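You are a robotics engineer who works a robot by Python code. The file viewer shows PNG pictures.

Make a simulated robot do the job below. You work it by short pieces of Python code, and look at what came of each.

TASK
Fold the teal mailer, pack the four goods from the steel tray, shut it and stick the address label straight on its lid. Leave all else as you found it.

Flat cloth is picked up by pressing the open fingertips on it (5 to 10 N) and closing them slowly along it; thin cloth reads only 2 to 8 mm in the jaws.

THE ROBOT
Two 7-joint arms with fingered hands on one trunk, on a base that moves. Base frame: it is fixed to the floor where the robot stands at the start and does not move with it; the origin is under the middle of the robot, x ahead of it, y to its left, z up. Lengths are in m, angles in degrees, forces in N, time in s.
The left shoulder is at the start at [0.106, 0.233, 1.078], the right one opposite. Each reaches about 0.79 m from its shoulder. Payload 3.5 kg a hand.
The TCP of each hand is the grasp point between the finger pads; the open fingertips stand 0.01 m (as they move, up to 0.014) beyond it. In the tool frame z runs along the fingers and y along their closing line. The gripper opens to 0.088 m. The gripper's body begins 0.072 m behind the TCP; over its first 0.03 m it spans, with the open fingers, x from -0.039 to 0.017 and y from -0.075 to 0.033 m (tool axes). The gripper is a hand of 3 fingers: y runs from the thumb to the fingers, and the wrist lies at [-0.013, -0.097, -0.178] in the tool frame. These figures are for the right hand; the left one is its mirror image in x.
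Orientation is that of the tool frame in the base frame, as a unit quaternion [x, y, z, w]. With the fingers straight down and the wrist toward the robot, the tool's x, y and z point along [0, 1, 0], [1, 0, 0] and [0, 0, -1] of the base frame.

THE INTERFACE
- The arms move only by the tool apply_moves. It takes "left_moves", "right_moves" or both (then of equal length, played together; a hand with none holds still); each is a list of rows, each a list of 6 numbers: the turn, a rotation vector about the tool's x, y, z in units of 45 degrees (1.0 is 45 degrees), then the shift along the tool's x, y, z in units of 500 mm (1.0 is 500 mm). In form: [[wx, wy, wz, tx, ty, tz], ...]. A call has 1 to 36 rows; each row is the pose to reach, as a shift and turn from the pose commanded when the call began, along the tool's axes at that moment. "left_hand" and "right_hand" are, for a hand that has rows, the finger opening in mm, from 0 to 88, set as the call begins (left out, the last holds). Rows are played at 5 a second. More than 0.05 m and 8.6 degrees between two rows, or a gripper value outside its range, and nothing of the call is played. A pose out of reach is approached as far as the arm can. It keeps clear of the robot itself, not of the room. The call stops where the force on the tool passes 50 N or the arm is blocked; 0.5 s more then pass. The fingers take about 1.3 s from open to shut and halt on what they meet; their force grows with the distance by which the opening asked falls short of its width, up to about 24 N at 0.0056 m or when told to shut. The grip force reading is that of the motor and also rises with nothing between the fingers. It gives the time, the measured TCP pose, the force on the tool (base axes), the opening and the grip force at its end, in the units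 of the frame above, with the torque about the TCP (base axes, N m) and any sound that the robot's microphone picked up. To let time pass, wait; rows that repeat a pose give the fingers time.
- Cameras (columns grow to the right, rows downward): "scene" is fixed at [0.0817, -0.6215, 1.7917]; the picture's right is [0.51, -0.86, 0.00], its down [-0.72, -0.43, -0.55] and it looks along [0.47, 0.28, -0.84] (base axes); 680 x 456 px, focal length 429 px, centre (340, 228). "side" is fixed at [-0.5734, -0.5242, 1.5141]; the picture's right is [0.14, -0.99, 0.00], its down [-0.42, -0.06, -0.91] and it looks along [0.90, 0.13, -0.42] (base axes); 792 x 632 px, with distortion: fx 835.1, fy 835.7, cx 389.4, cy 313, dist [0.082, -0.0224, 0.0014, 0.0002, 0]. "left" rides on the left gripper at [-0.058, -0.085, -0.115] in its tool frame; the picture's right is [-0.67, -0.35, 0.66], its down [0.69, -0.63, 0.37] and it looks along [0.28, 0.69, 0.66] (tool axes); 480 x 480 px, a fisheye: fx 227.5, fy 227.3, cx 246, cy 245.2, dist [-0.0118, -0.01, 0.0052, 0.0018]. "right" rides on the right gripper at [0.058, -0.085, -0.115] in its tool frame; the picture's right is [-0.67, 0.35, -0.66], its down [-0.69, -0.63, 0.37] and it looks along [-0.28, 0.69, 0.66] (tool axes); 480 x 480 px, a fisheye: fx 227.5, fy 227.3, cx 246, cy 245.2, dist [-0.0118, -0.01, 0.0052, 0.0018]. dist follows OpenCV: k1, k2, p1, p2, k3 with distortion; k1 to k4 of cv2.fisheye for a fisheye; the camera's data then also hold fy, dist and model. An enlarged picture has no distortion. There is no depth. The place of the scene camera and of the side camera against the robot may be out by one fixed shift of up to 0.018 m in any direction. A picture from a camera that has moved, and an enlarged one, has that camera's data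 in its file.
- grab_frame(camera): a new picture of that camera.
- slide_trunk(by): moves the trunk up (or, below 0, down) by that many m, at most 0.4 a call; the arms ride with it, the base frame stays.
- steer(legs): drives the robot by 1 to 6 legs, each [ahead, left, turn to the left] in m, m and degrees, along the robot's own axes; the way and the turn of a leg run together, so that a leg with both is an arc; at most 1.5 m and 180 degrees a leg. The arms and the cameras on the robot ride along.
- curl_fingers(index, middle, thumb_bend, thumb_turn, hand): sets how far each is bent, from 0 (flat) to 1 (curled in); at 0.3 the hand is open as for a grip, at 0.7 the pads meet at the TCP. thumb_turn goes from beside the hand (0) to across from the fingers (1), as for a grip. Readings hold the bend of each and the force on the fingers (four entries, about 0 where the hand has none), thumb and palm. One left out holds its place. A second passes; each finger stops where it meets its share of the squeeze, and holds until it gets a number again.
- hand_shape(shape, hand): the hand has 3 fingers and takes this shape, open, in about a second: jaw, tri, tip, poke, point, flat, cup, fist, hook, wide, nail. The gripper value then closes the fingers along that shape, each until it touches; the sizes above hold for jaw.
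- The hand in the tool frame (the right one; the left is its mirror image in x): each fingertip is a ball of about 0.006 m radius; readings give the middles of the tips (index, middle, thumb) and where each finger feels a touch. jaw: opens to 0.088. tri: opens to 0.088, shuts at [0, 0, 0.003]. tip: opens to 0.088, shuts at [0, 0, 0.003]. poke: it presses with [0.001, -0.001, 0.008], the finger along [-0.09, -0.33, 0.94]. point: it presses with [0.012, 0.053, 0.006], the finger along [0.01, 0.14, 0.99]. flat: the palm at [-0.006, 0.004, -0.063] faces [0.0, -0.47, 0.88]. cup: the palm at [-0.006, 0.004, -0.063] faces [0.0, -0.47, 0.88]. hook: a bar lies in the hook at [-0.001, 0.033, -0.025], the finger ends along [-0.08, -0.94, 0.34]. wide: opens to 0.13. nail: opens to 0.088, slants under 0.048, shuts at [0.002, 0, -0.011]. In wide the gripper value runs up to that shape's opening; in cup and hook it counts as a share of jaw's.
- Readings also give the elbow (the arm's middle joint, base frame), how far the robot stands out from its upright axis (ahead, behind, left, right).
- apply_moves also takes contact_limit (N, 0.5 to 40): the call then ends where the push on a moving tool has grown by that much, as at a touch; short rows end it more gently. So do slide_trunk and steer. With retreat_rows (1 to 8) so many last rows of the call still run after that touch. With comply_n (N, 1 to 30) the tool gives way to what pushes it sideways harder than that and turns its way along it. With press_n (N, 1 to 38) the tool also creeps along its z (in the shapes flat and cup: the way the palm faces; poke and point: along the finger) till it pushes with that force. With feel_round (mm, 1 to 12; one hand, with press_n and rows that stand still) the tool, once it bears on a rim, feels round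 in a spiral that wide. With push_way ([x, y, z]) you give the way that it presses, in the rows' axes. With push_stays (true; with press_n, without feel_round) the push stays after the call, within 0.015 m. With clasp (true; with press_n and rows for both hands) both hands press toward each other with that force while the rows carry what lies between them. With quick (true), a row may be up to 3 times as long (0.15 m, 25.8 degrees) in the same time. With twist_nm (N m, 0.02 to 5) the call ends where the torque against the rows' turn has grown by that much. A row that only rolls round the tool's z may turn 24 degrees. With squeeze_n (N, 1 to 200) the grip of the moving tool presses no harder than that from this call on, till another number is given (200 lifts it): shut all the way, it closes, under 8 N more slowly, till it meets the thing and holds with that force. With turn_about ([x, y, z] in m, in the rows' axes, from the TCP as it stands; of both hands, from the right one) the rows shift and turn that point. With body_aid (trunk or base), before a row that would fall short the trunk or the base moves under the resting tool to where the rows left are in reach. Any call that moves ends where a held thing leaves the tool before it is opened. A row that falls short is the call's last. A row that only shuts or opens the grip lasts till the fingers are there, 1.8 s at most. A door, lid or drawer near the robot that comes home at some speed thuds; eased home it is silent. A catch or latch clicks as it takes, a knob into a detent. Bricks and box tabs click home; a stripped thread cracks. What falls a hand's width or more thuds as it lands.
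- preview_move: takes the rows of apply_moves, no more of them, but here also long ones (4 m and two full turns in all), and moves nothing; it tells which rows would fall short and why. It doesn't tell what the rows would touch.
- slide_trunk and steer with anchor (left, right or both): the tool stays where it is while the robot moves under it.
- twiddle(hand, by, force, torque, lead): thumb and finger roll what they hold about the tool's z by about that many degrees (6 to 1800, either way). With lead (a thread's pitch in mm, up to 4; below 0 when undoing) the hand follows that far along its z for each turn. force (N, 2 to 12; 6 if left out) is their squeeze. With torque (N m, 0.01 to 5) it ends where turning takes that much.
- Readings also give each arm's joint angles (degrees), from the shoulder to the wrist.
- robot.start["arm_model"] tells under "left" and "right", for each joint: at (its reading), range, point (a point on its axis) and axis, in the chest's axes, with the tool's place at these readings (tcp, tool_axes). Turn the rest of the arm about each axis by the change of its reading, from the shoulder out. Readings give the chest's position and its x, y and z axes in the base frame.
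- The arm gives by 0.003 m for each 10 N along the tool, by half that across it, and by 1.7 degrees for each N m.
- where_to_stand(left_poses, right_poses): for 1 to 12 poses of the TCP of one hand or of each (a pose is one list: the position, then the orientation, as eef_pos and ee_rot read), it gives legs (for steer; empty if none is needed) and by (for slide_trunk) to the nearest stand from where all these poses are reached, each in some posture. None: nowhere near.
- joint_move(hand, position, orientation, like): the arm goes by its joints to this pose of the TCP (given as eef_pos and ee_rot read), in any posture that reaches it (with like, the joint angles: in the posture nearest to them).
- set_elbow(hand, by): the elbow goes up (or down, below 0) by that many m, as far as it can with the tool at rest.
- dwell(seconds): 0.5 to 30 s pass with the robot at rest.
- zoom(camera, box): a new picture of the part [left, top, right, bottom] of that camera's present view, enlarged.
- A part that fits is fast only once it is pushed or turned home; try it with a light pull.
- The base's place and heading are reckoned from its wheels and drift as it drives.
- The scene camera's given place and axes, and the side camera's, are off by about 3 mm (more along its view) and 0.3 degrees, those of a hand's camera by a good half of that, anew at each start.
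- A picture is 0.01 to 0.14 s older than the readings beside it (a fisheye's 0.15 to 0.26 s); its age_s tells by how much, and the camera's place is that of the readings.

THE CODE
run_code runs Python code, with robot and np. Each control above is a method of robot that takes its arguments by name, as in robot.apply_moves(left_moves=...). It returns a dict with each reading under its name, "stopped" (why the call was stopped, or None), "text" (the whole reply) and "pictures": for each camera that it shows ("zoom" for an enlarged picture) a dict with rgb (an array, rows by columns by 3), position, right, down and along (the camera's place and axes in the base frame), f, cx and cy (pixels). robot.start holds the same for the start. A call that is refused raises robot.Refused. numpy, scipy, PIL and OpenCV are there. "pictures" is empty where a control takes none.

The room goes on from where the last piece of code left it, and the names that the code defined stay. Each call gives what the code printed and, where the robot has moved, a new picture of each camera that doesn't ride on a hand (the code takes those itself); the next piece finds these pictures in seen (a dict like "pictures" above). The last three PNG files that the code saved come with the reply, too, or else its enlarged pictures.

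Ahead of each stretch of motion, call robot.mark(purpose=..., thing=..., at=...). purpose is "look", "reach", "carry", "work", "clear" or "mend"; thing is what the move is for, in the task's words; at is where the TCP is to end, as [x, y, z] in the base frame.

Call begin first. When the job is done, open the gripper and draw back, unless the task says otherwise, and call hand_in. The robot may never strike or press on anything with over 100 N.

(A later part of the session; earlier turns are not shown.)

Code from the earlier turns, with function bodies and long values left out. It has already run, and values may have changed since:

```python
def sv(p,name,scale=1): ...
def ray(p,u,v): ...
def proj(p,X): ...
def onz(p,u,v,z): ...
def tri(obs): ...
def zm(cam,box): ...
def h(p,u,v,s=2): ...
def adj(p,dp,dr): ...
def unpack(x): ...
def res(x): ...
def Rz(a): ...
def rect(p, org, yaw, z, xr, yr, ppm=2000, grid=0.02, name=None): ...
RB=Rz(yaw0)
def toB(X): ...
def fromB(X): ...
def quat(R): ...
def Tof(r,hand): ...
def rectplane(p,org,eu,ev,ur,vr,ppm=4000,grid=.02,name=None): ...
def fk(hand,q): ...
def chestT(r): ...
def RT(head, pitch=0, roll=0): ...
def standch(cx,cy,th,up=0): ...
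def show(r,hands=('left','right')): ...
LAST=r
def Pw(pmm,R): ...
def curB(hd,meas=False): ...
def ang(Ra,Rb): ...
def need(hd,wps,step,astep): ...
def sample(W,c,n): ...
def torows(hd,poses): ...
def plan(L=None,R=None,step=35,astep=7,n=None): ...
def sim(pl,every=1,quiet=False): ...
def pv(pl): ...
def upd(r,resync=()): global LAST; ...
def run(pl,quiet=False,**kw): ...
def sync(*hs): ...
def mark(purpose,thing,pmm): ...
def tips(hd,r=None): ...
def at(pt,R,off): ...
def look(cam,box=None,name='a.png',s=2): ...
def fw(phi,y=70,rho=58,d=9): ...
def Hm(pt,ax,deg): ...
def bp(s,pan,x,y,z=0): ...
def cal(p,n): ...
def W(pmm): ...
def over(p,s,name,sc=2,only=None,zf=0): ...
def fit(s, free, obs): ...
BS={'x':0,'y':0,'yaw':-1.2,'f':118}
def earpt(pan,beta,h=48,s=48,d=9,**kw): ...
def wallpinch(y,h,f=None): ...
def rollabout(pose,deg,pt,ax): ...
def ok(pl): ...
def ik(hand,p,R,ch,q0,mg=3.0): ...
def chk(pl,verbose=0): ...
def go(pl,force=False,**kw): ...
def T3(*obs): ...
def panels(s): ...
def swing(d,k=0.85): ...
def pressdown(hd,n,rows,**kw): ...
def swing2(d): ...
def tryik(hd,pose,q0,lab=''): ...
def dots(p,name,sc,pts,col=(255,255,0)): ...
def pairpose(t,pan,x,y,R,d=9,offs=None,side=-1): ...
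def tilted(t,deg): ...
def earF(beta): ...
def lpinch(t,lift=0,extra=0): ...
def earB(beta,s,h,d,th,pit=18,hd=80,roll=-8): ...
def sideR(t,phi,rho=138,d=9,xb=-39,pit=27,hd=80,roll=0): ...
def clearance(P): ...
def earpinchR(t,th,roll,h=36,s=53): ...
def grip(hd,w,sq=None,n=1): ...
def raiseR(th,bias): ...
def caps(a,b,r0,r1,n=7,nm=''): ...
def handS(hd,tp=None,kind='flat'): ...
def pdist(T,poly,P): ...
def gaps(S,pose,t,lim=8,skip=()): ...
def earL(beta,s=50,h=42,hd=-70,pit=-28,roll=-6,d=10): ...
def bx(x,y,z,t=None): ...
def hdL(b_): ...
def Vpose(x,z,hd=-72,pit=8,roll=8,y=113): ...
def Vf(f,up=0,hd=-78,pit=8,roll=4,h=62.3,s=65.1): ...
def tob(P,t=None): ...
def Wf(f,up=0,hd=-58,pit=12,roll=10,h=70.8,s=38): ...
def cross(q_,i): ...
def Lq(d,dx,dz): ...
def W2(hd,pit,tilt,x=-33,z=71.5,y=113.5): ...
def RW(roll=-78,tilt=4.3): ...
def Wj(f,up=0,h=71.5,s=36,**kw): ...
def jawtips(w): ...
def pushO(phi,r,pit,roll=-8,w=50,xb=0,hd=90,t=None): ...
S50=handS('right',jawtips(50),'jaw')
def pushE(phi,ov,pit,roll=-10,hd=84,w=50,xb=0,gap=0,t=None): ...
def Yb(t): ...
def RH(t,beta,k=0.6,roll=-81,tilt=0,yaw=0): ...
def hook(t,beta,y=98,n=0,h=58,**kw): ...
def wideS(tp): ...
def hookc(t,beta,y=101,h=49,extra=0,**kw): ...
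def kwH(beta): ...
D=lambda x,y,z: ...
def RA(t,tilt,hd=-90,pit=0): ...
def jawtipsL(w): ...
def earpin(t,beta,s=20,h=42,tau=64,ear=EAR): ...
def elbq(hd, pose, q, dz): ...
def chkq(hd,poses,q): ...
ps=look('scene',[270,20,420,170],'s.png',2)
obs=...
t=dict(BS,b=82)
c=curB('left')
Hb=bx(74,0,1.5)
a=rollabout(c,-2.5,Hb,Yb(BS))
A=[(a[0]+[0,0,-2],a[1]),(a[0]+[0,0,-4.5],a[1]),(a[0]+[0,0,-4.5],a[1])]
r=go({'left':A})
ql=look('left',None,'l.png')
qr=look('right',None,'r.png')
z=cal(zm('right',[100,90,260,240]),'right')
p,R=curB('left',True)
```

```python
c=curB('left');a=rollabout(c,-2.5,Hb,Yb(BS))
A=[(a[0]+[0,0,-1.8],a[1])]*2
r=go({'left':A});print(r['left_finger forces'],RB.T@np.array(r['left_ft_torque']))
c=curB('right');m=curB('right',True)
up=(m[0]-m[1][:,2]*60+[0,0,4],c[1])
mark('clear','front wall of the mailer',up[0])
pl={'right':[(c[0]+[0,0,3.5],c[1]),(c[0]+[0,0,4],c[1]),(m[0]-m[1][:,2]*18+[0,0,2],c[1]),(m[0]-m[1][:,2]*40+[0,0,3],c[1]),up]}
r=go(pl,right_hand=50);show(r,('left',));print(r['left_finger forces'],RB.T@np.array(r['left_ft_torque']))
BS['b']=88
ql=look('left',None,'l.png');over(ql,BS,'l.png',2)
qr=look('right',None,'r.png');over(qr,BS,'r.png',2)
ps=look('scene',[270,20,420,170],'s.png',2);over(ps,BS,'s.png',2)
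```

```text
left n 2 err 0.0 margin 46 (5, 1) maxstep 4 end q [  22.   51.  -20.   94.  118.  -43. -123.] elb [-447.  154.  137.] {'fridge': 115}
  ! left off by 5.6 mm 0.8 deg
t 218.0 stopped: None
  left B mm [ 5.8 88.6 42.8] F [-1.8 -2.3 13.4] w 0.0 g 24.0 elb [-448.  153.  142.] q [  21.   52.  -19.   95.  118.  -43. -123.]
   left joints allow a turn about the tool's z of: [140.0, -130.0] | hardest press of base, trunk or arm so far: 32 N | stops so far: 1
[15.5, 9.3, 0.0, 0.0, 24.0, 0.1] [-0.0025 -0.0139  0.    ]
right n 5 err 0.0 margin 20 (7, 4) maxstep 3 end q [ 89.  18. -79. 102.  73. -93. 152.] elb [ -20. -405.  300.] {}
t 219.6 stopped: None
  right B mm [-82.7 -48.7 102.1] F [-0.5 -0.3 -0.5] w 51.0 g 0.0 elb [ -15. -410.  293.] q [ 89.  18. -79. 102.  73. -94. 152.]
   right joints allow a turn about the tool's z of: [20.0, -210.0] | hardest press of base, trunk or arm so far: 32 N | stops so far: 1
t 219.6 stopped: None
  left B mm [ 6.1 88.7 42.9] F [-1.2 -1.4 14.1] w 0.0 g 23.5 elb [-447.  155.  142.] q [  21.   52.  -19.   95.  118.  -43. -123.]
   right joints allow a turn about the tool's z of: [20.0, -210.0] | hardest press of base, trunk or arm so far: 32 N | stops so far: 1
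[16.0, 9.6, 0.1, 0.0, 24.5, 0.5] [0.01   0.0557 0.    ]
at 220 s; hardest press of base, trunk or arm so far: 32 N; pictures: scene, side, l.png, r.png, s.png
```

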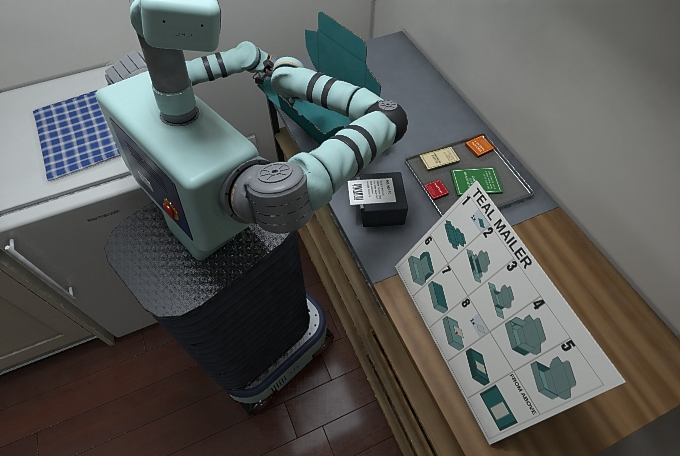

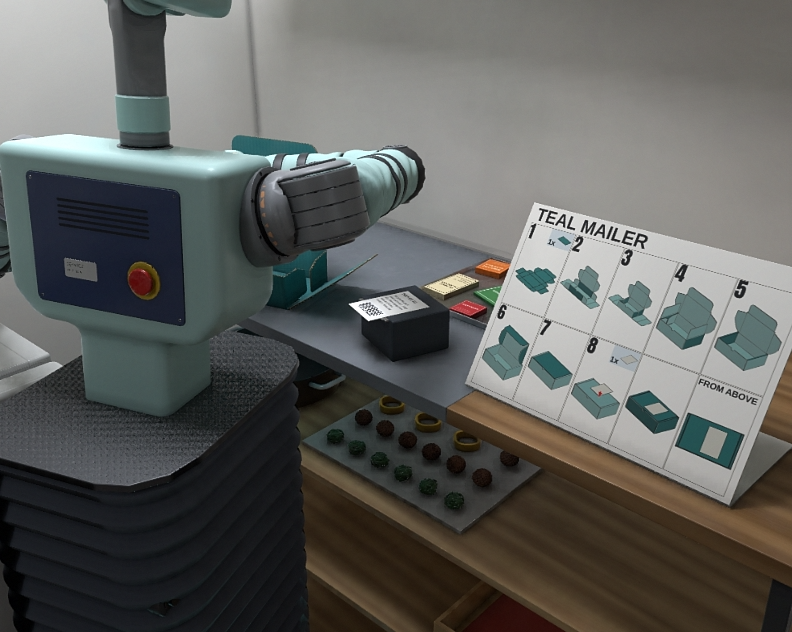

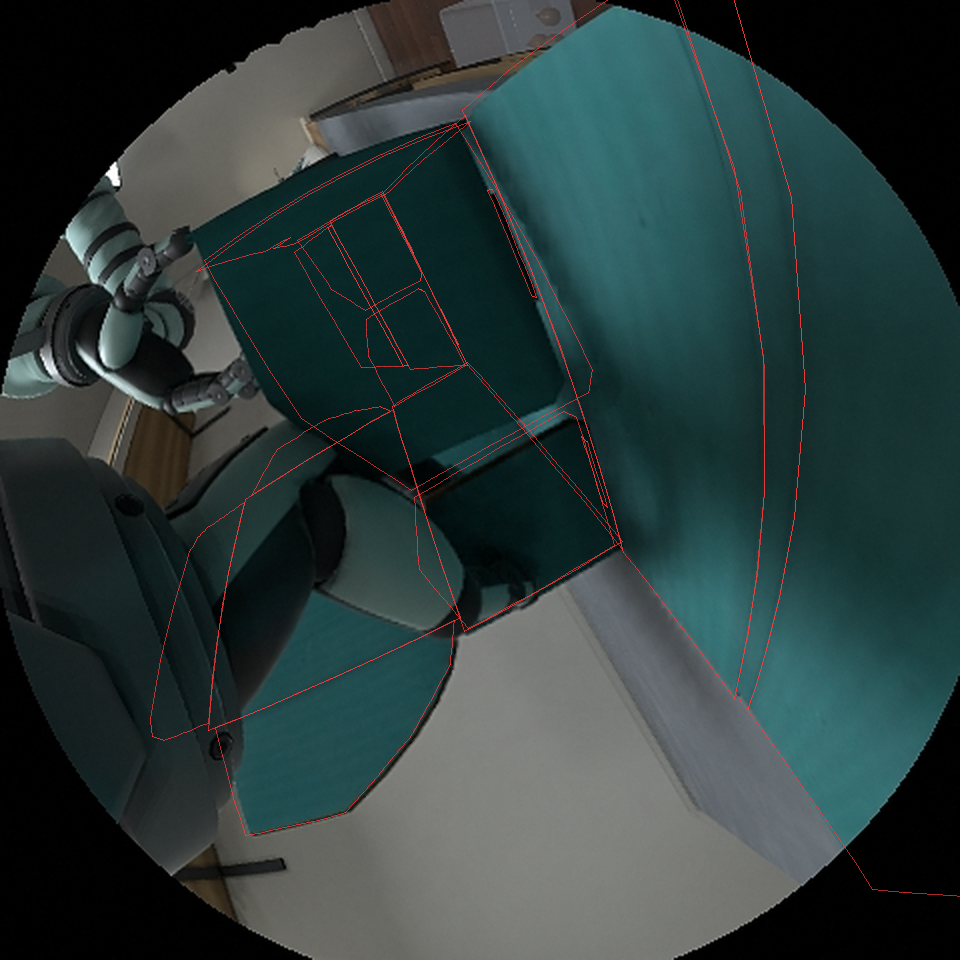

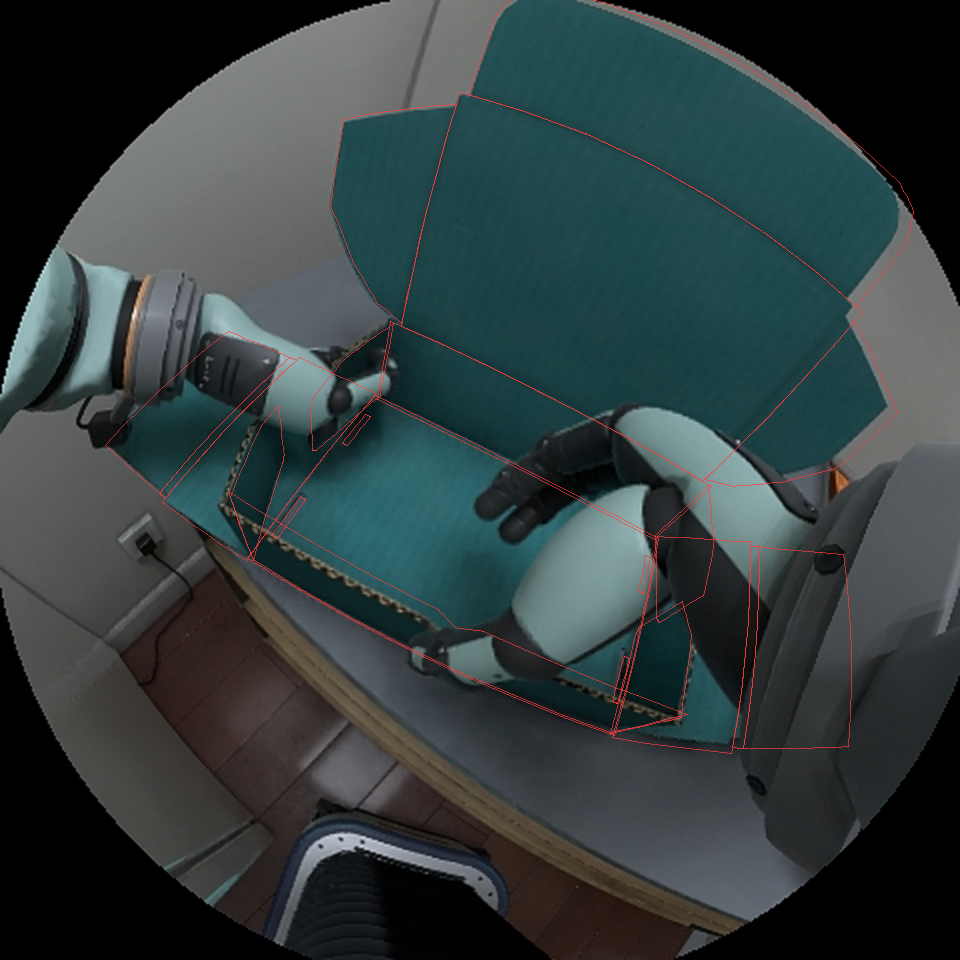

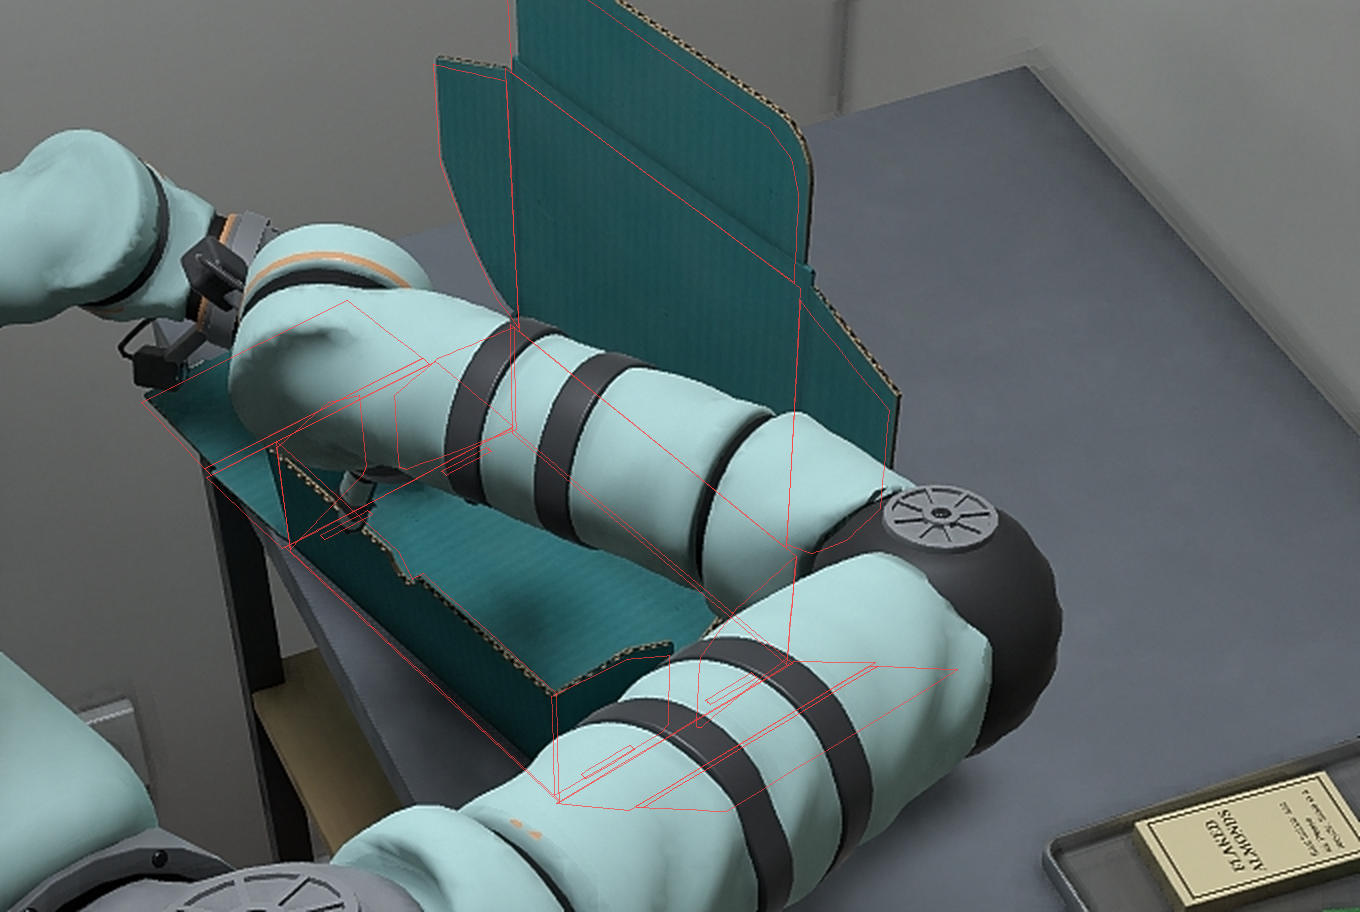

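```python
sync('right')
BS.update(x=-16.5,y=-34.5,yaw=14.6,f=85,b=87.5,lid=1.5,oR=36.4,efR=88,ebR=80)
pB,u=pushE(36.4,15,12,gap=7)
c=curB('right')
pl=plan(R=[(bx(-25,-120,122),RT(BS['yaw']+50,0,4)),(bx(-10,-225,120),RT(BS['yaw']+78,9,-7)),(bx(-5,-274,104),pB[1]),pB],step=30,astep=8.3)
for p_ in pl['right']:
    g=gaps(S50,p_,BS,12)
    if g: print(tob(p_[0]).round(),g)
mark('reach','right side wall of the mailer',pB[0])
r=go(pl);show(r,('left',));print(r['left_finger forces'],r['right_finger forces'])
qr=look('right',None,'r.png');over(qr,BS,'r.png',2)
ps=look('scene',[270,20,420,170],'s.png',2);over(ps,BS,'s.png',2)
```

```text
[  -5. -275.   94.] {'iR:index': 8, 'iR:middle': 11}
[  -5. -276.   65.] {'iR:index': 7, 'iR:middle': 9}
right n 14 err 0.0 margin 27 (4, 9) maxstep 20 end q [ 59.  70. -66. 112. 106. -35. -29.] elb [ -47. -698.  284.] {'card': 77}
  ! right off by 2.7 mm 0.5 deg
t 223.0 stopped: None
  right B mm [  48.1 -305.1   64. ] F [ 0.3 -1.  -0.7] w 51.0 g 0.1 elb [ -42. -699.  303.] q [ 64.  72. -73. 114. 107. -30. -30.]
   right joints allow a turn about the tool's z of: [0.0, -230.0] | hardest press of base, trunk or arm so far: 32 N | stops so far: 1
t 223.0 stopped: None
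  left B mm [ 6.3 88.3 42.7] F [-0.8 -1.3 13. ] w 0.0 g 24.4 elb [-448.  158.  140.] q [  21.   52.  -19.   96.  118.  -43. -123.]
   right joints allow a turn about the tool's z of: [0.0, -230.0] | hardest press of base, trunk or arm so far: 32 N | stops so far: 1
[15.5, 9.1, 0.0, 0.1, 24.6, 0.6] [0.1, 0.1, 0.1, 0.0, 0.0, 0.0]
at 223 s; hardest press of base, trunk or arm so far: 32 N; pictures: scene, side, r.png, s.png
```

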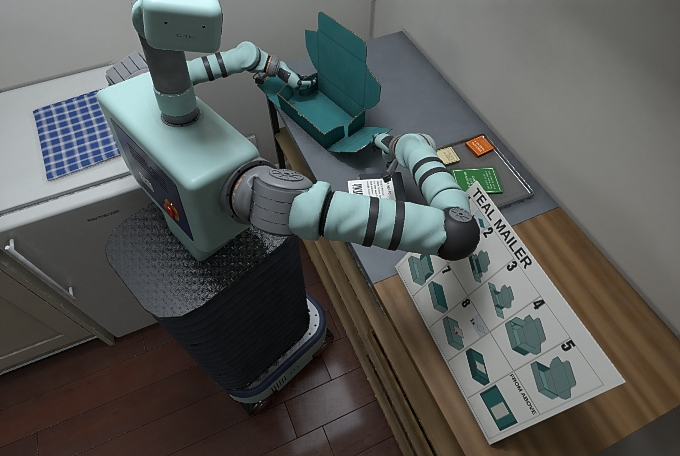

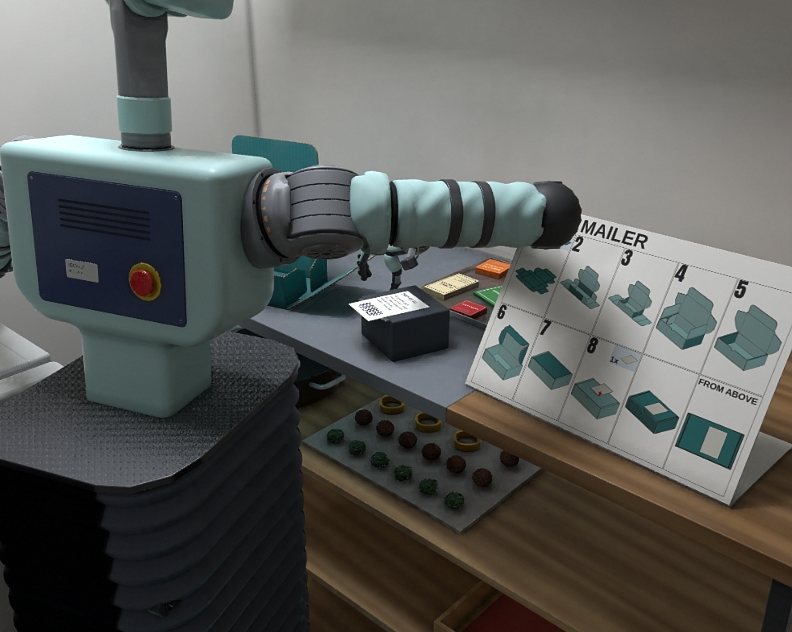

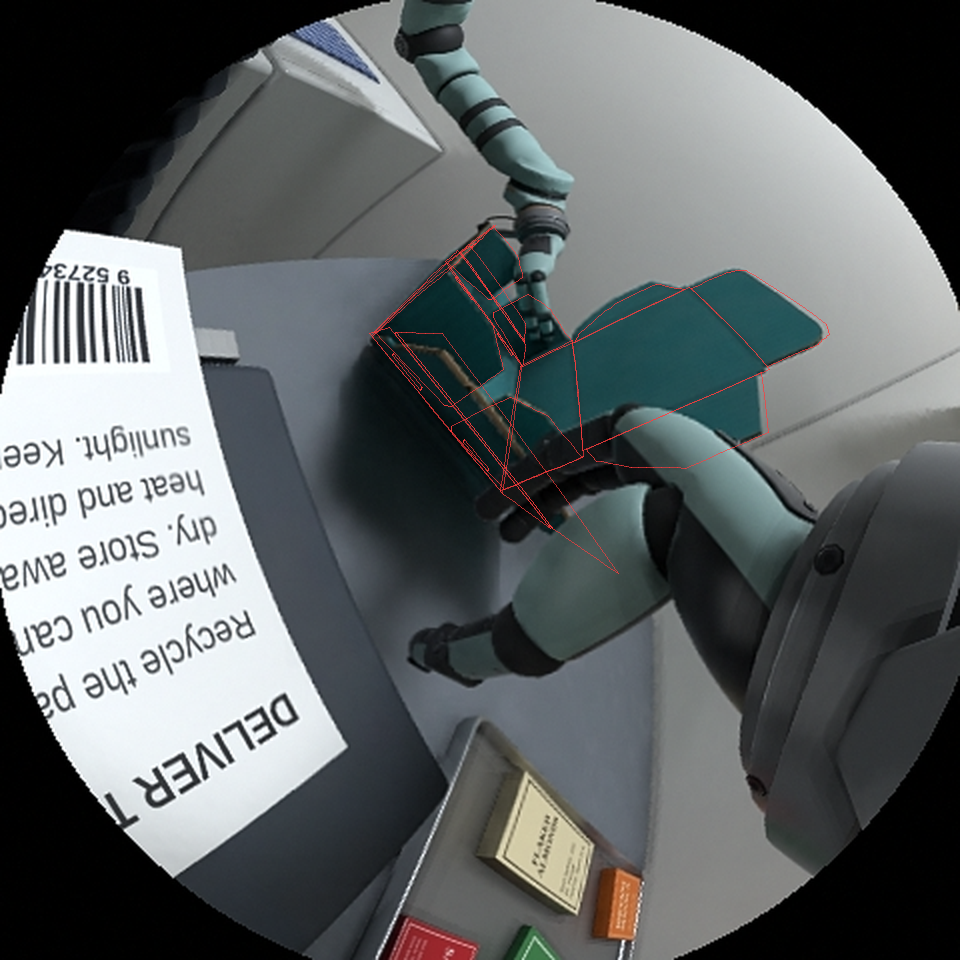

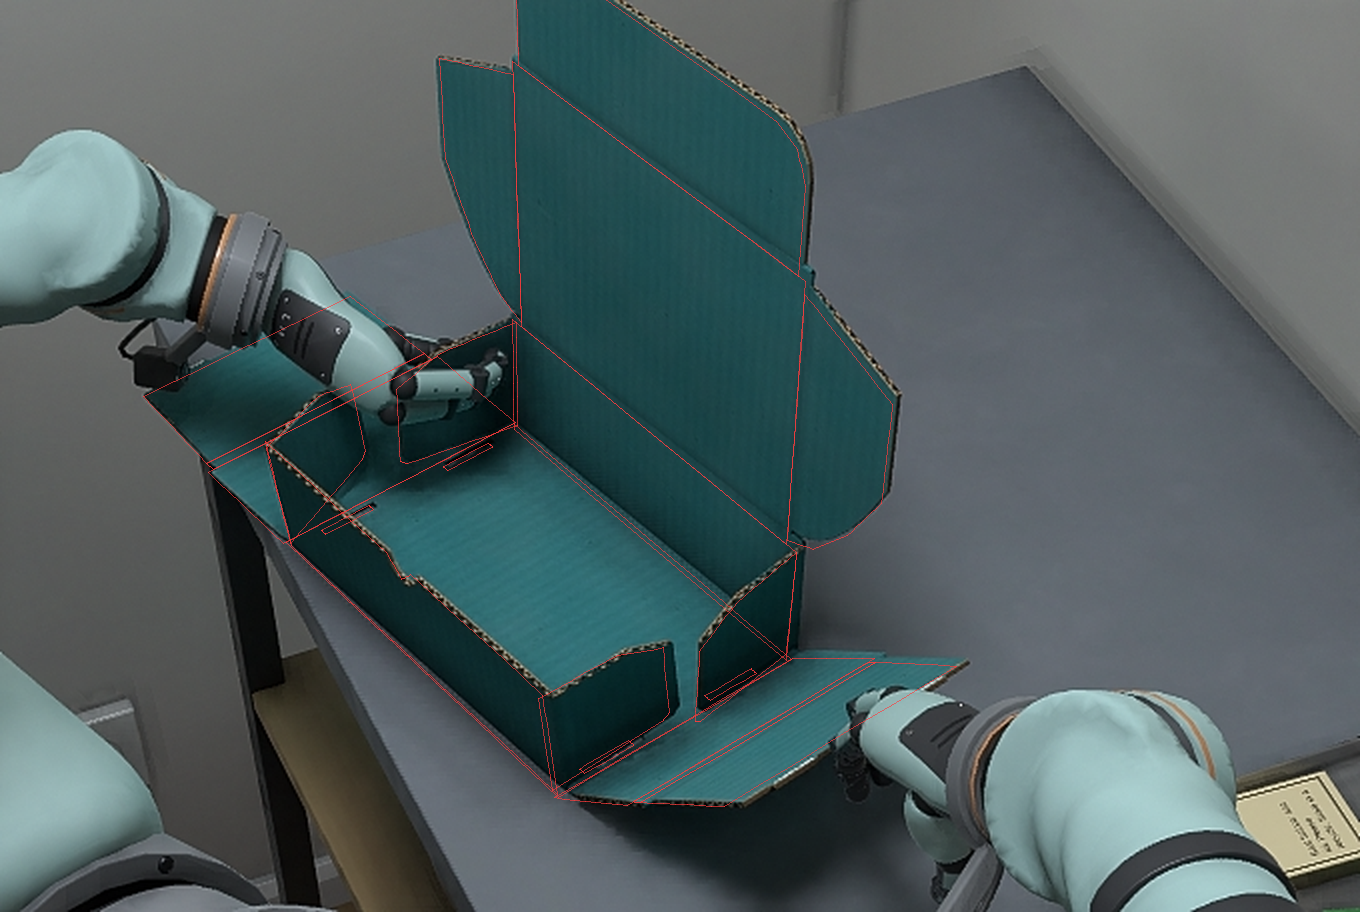

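```python
BS.update(x=-15.5,y=-34,yaw=14.8,oR=35)
TP=np.array(LAST['right_fingertips'])*1000;print(TP);S50=handS('right',TP,'jaw')
def foldR(th,ri,pit,roll=-4,xb=0,hd=90,o=90,tp=None,t=None):
    tp=TP if tp is None else tp
    u=dict(t or BS,oR=o,sR=th/2,iR=th/2);R=RT(u['yaw']+hd,pit,roll)
    return pairpose(u,'iR',xb,-(193+ri),R,9,tp[:2]),u
A=[pushE(36,15,12)[0],pushE(47,15,13,hd=85,roll=-9)[0],pushE(58,15,14,hd=86,roll=-8)[0],pushE(69,14,16,hd=88,roll=-7)[0],foldR(0,53,18,roll=-6,o=80)[0],foldR(0,52,20,roll=-5,o=90)[0]]
for a,o in zip(A,(36,47,58,69,80,90)): print(tob(a[0]).round(),gaps(S50,a,dict(BS,oR=o),6))
pl=plan(R=A,step=20)
mark('work','right side wall of the mailer',A[-1][0])
r=go(pl);show(r,('left',));print(r['left_finger forces'],r['right_finger forces'],r['right_touch'])
BS.update(oR=89,ebR=88)
qr=look('right',None,'r.png');over(qr,BS,'r.png',2)
ps=look('scene',[270,20,420,170],'s.png',2);over(ps,BS,'s.png',2)
```

```text
[[  5.5  30.8   4.5]
 [ -9.   31.1   2.1]
 [  0.4 -32.3   2.4]]
[  -4. -270.   66.] {'iR:index': 0, 'iR:middle': 3}
[  -3. -251.   86.] {'iR:index': 0, 'iR:middle': 3}
[  -3. -229.  103.] {'iR:index': 0, 'iR:middle': 2}
[  -2. -204.  115.] {'iR:index': 1, 'iR:middle': 2}
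[  -2. -176.  122.] {'iR:index': 0, 'iR:middle': 0}
[  -2. -154.  123.] {'iR:index': 0, 'iR:middle': 1}
right n 8 err 0.0 margin 32 (4, 0) maxstep 3 end q [ 73.  54. -69. 103. 118. -37. -29.] elb [  -5. -610.  288.] {'card': 83}
t 225.1 stopped: None
  right B mm [  21.6 -183.9  123.5] F [ 0.9 -0.4 -0.5] w 51.7 g 0.1 elb [  -5. -613.  286.] q [ 72.  55. -68. 104. 117. -37. -28.]
   right joints allow a turn about the tool's z of: [10.0, -230.0] | hardest press of base, trunk or arm so far: 32 N | stops so far: 1
t 225.1 stopped: None
  left B mm [ 5.9 88.8 42.7] F [-2.6  0.  14.4] w 0.0 g 23.6 elb [-448.  158.  140.] q [  21.   52.  -19.   96.  118.  -42. -123.]
   right joints allow a turn about the tool's z of: [10.0, -230.0] | hardest press of base, trunk or arm so far: 32 N | stops so far: 1
[15.6, 9.0, 0.0, 0.0, 24.6, 0.7] [0.0, 0.5, 0.0, 0.0, 0.0, 0.1] [None, [-0.0103, 0.0472, -0.004], None]
at 225 s; hardest press of base, trunk or arm so far: 32 N; pictures: scene, side, r.png, s.png
```

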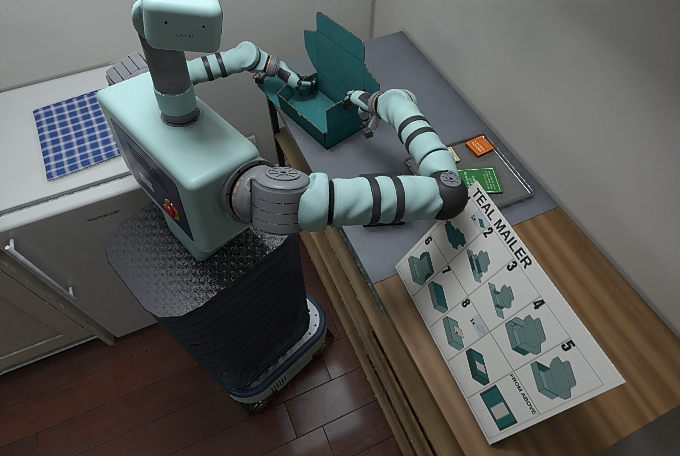

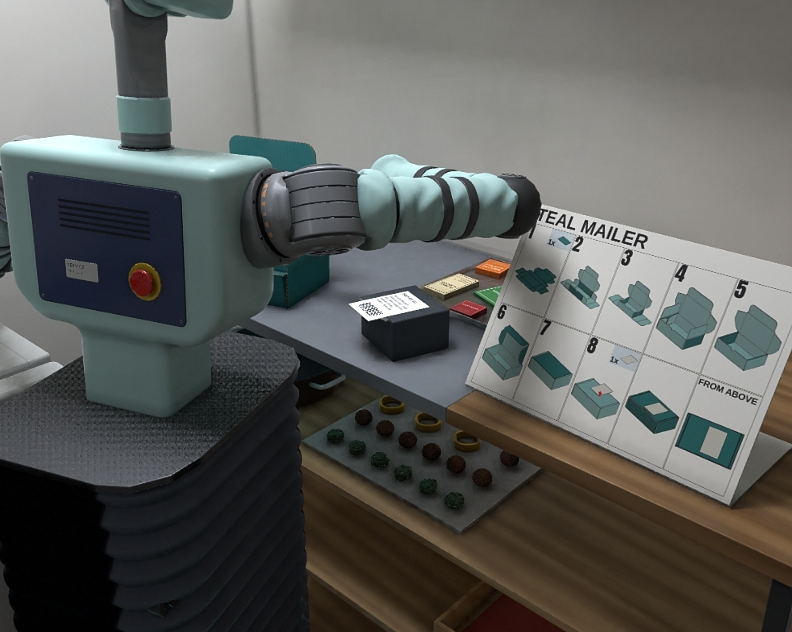

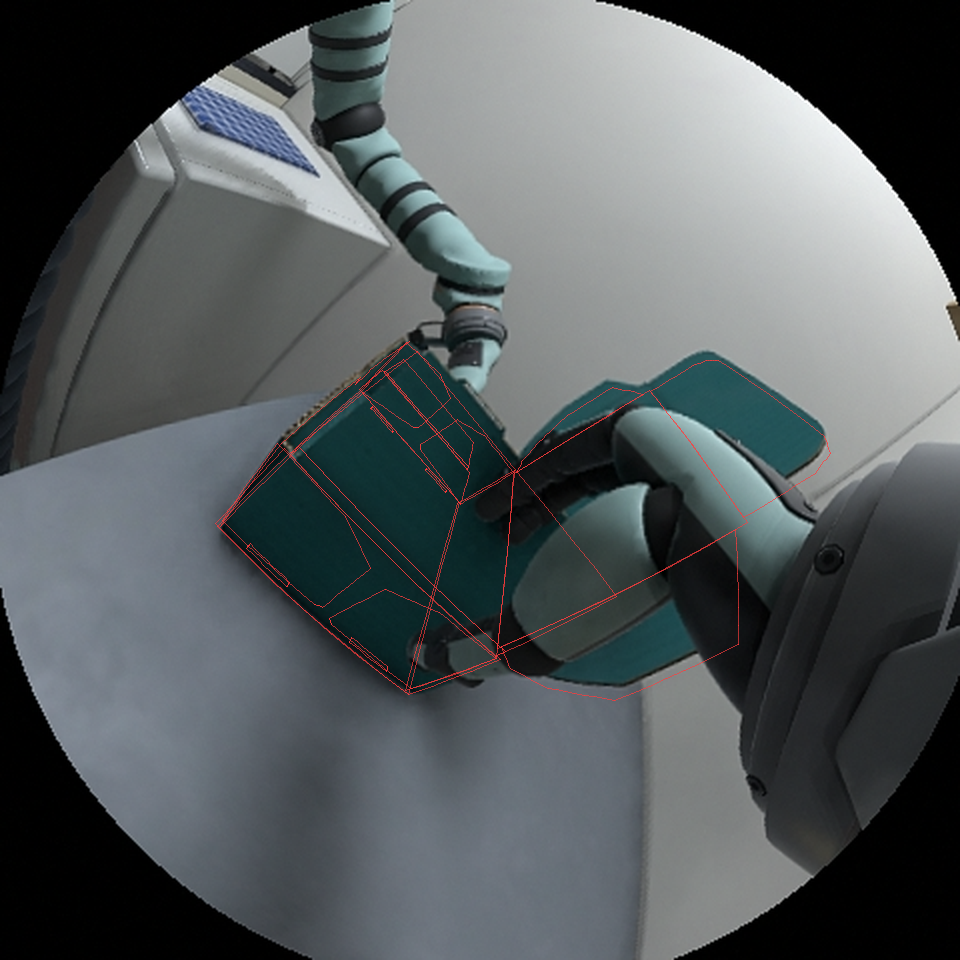

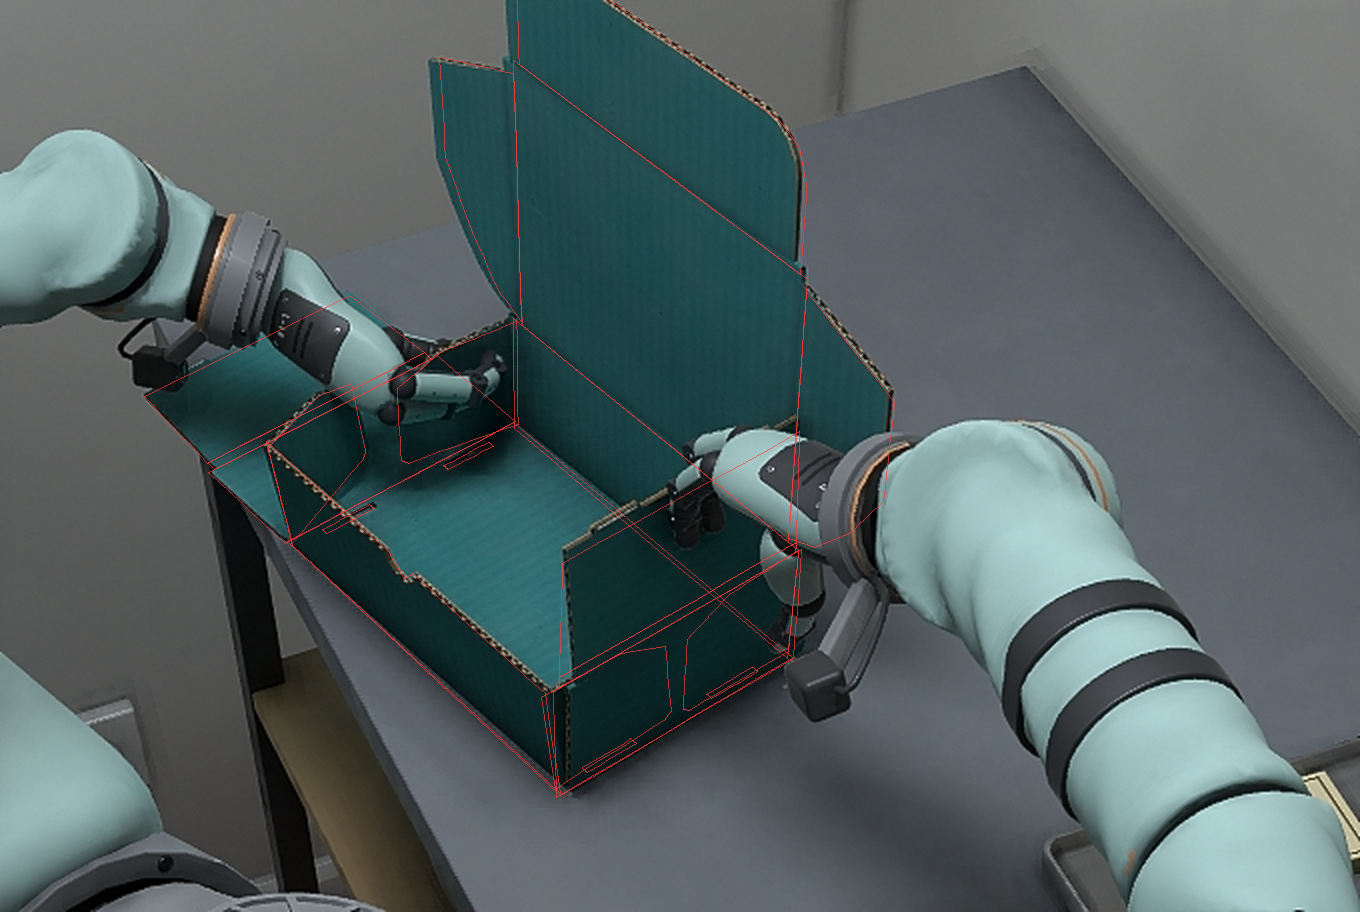

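```python
z=cal(zm('scene',[320,80,380,160]),'scene');sv(z,'z.png',2)
z2=cal(zm('right',[90,150,290,360]),'right');sv(z2,'z2.png',2)
z3=look('side',[250,190,400,330],'z3.png',1)
```

```text
at 225 s; hardest press of base, trunk or arm so far: 32 N; pictures: z.png, z2.png, z3.png
```

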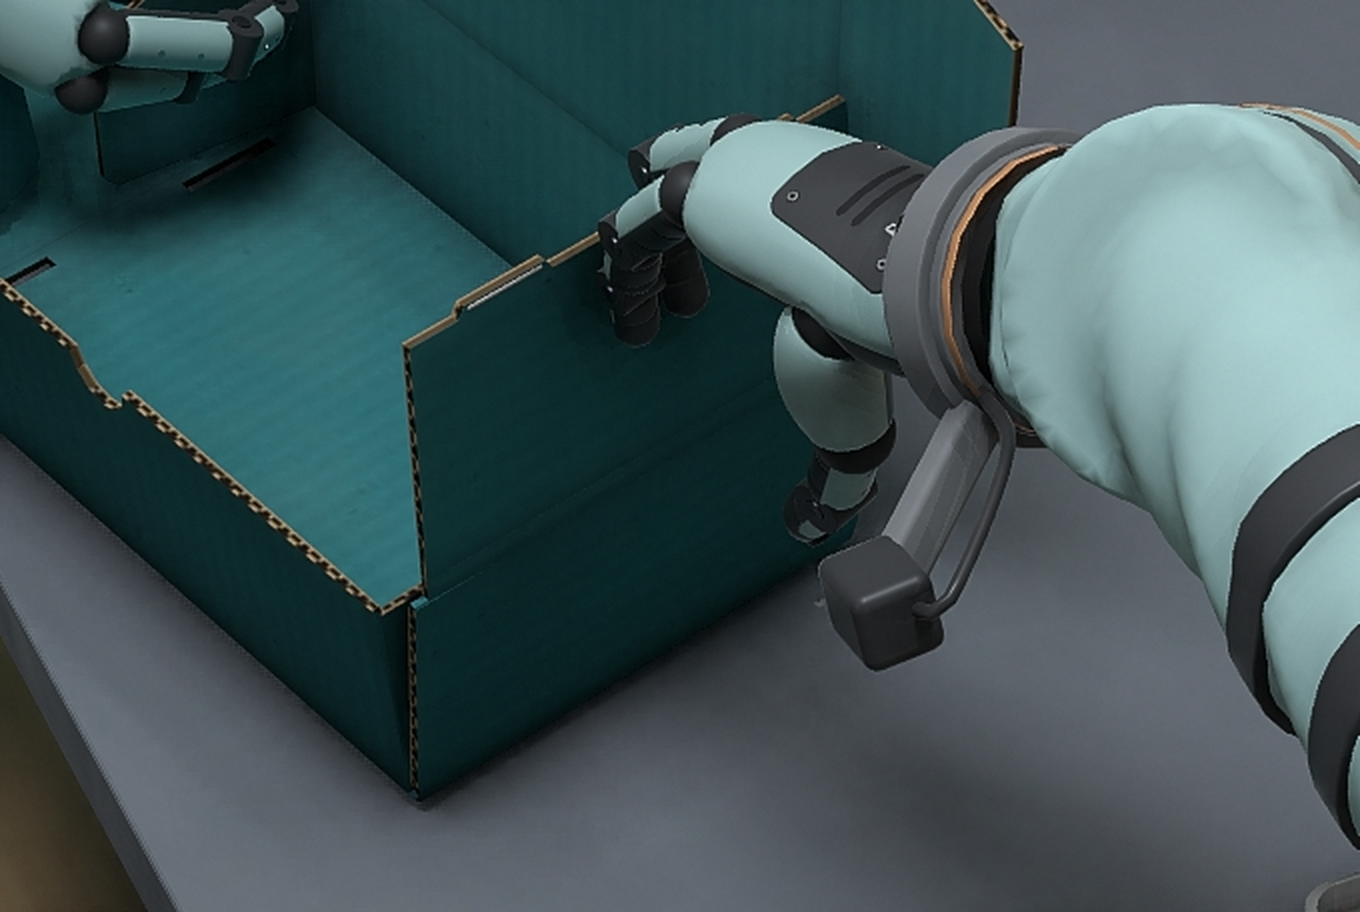

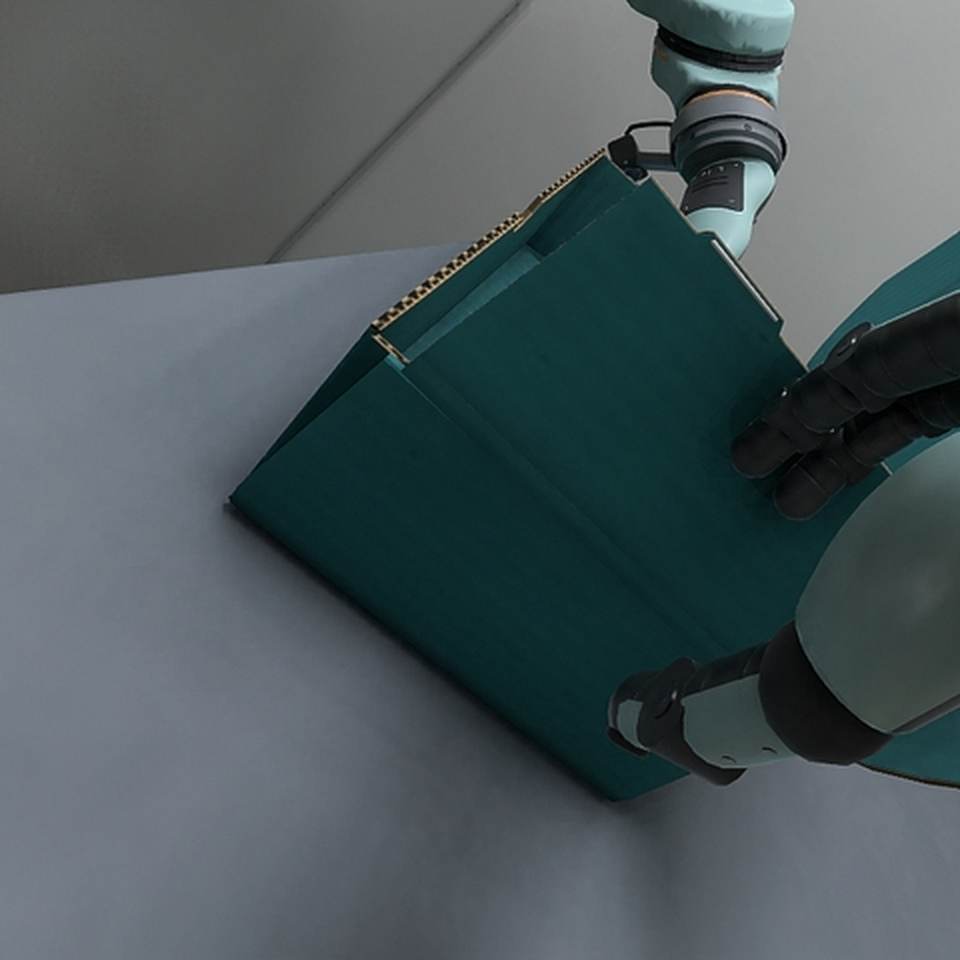

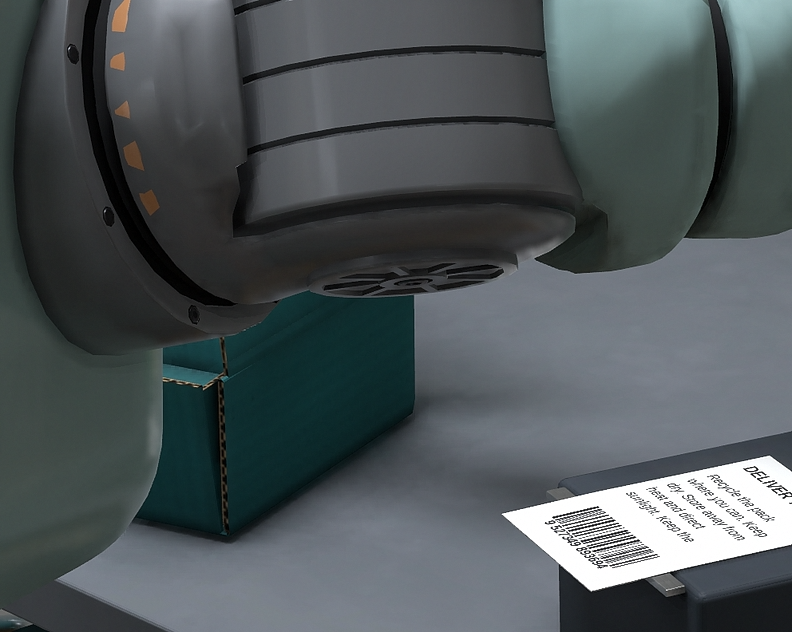

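```python
t=dict(BS,sR=1,iR=1)
obs=[(z2,2,'oR',-76,-115.5,-3,231,499),(z2,2,'oR',75.5,-115.5,-3,614,800),(z2,2,'oR',-76,-186.5,-3,387,359),(z2,2,'iR',-69,-260,-3,650,181),(z2,2,'f',-144.5,-113,-1.5,375,328),(z2,2,'f',-144.5,113,-1.5,606,150),
     (z,2,'oR',-76,-115.5,-1.5,416,795),(z,2,'oR',-76,-186.5,-1.5,413,604),(z,2,'iR',-69,-260,-1.5,406,346),(z,2,'iR',68.5,-260,-1.5,842,98),(z,2,'f',-144.5,-113,-1.5,378,611),(z,2,'b',75.5,113,0,316,107),(z,2,'dR',261,-166,-1.5,1018,46),
     (z3,1,'oR',-76,-115.5,-1.5,226,533),(z3,1,'oR',-76,-186.5,-1.5,221,377),(z3,1,'oR',75.5,-115.5,-3,414,411)]
fit(t,['x','y','yaw','oR','sR','f','b'],obs)
for th,ri,pit in[(0,52,20),(30,48,20),(60,45,21),(90,41,23),(105,39,19),(120,38,12),(135,36,6)]:
    po,u=foldR(th,ri,pit,t=t);print(th,'tcp',tob(po[0],t).round(),'idx',tob(po[0]+po[1]@TP[0],t).round(),'thumb',tob(po[0]+po[1]@TP[2],t).round(),gaps(S50,po,u,5))
```

```text
{'x': -12.3, 'y': -30.0, 'yaw': 15.8, 'oR': 87.6, 'sR': 6.9, 'f': 81.9, 'b': 89.2} res [2.6 3.  3.4 3.2 2.4 1.  2.1 1.1 0.4 0.3 2.4 2.2 2.1 3.8 3.2 2.8]
0 tcp [  -2. -154.  123.] idx [  -7. -123.  129.] thumb [  -2. -183.  110.] {'iR:index': 0, 'iR:middle': 1}
30 tcp [  -2. -128.  117.] idx [ -7. -97. 123.] thumb [  -2. -157.  104.] {'iR:index': 0, 'iR:middle': 2}
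60 tcp [  -2. -108.  100.] idx [ -7. -77. 107.] thumb [  -2. -137.   87.] {'iR:index': 0, 'iR:middle': 3}
90 tcp [  -2. -100.   77.] idx [ -7. -69.  85.] thumb [  -2. -128.   62.] {'iR:index': 0, 'iR:middle': 3}
105 tcp [  -2. -101.   68.] idx [ -7. -70.  73.] thumb [  -2. -130.   55.] {'iR:index': 0, 'iR:middle': 3}
120 tcp [  -2. -103.   61.] idx [ -7. -72.  63.] thumb [  -2. -135.   52.] {'iR:index': 0, 'iR:middle': 3}
135 tcp [  -2. -109.   56.] idx [ -7. -78.  54.] thumb [  -2. -141.   50.] {'iR:index': 0, 'iR:middle': 2}
at 225 s; hardest press of base, trunk or arm so far: 32 N; pictures: none, as the robot has not moved
```

```python
t2=dict(t);fit(t2,['x','y','yaw','oR'],obs[:6])
BS.update(t);BS.update(x=(t['x']+2*t2['x'])/3,y=(t['y']+2*t2['y'])/3)
print(BS)
A=[foldR(th,ri,pit,roll=ro)[0] for th,ri,pit,ro in[(15,50,20,-5),(30,48,20,-4),(45,47,20,-3),(60,45,21,-2),(75,44,22,-2),(90,43,23,-2),(102,42,20,-2)]]
pl={'right':A}
mark('work','inner wall of the right side',A[-1][0])
r=go(pl);show(r,('left',));print(r['left_finger forces'],r['right_finger forces'],r['right_touch'],r['right_fingertips'])
BS.update(oR=90,sR=51,iR=51)
qr=look('right',None,'r.png');over(qr,BS,'r.png',2)
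z=look('scene',[305,60,395,160],'z.png',2)
z3=look('side',[250,190,400,330],'z3.png',1)
```

```text
{'x': -14.4, 'y': -28.5, 'yaw': 15.5, 'oR': 88.4} res [0.4 0.3 0.8 0.6 0.8 0.2]
{'x': -13.700000000000001, 'y': -29.0, 'yaw': 15.8, 'f': 81.9, 'efL': 69.8, 'roll': 0, 'pitch': 0, 'z': 0, 'ebR': 88, 'oR': 87.6, 'b': 89.2, 'lid': 1.5, 'oL': 0, 'efR': 88, 'ebL': 82.0, 'sR': 6.9, 'iR': 1}
right n 7 err 0.0 margin 44 (5, 3) maxstep 5 end q [ 71.  39. -70.  89. 118. -38. -34.] elb [  -4. -545.  244.] {'card': 82}
  ! right off by 4.1 mm 0.4 deg
t 227.1 stopped: None
  right B mm [  10.7 -127.    66.7] F [1.  0.2 1.8] w 50.4 g 10.7 elb [  -2. -552.  241.] q [ 70.  40. -70.  91. 117. -37. -33.]
   right joints allow a turn about the tool's z of: [10.0, -210.0] | hardest press of base, trunk or arm so far: 32 N | stops so far: 1
t 227.1 stopped: None
  left B mm [ 5.9 88.5 42.7] F [-1.7 -1.2 13.8] w 0.0 g 23.9 elb [-445.  153.  140.] q [  21.   52.  -19.   95.  118.  -43. -123.]
   right joints allow a turn about the tool's z of: [10.0, -210.0] | hardest press of base, trunk or arm so far: 32 N | stops so far: 1
[15.6, 9.4, 0.0, 0.0, 24.3, 0.7] [0.2, 2.2, 0.0, 0.0, 1.6, 0.0] [[0.0047, 0.0281, 0.0073], [-0.0064, 0.0313, 0.0102], [-0.0001, -0.0263, 0.0048]] [[0.0055, 0.0308, 0.0045], [-0.0092, 0.0303, 0.0026], [0.0, -0.0309, 0.0029]]
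at 227 s; hardest press of base, trunk or arm so far: 32 N; pictures: scene, side, r.png, z.png, z3.png
```

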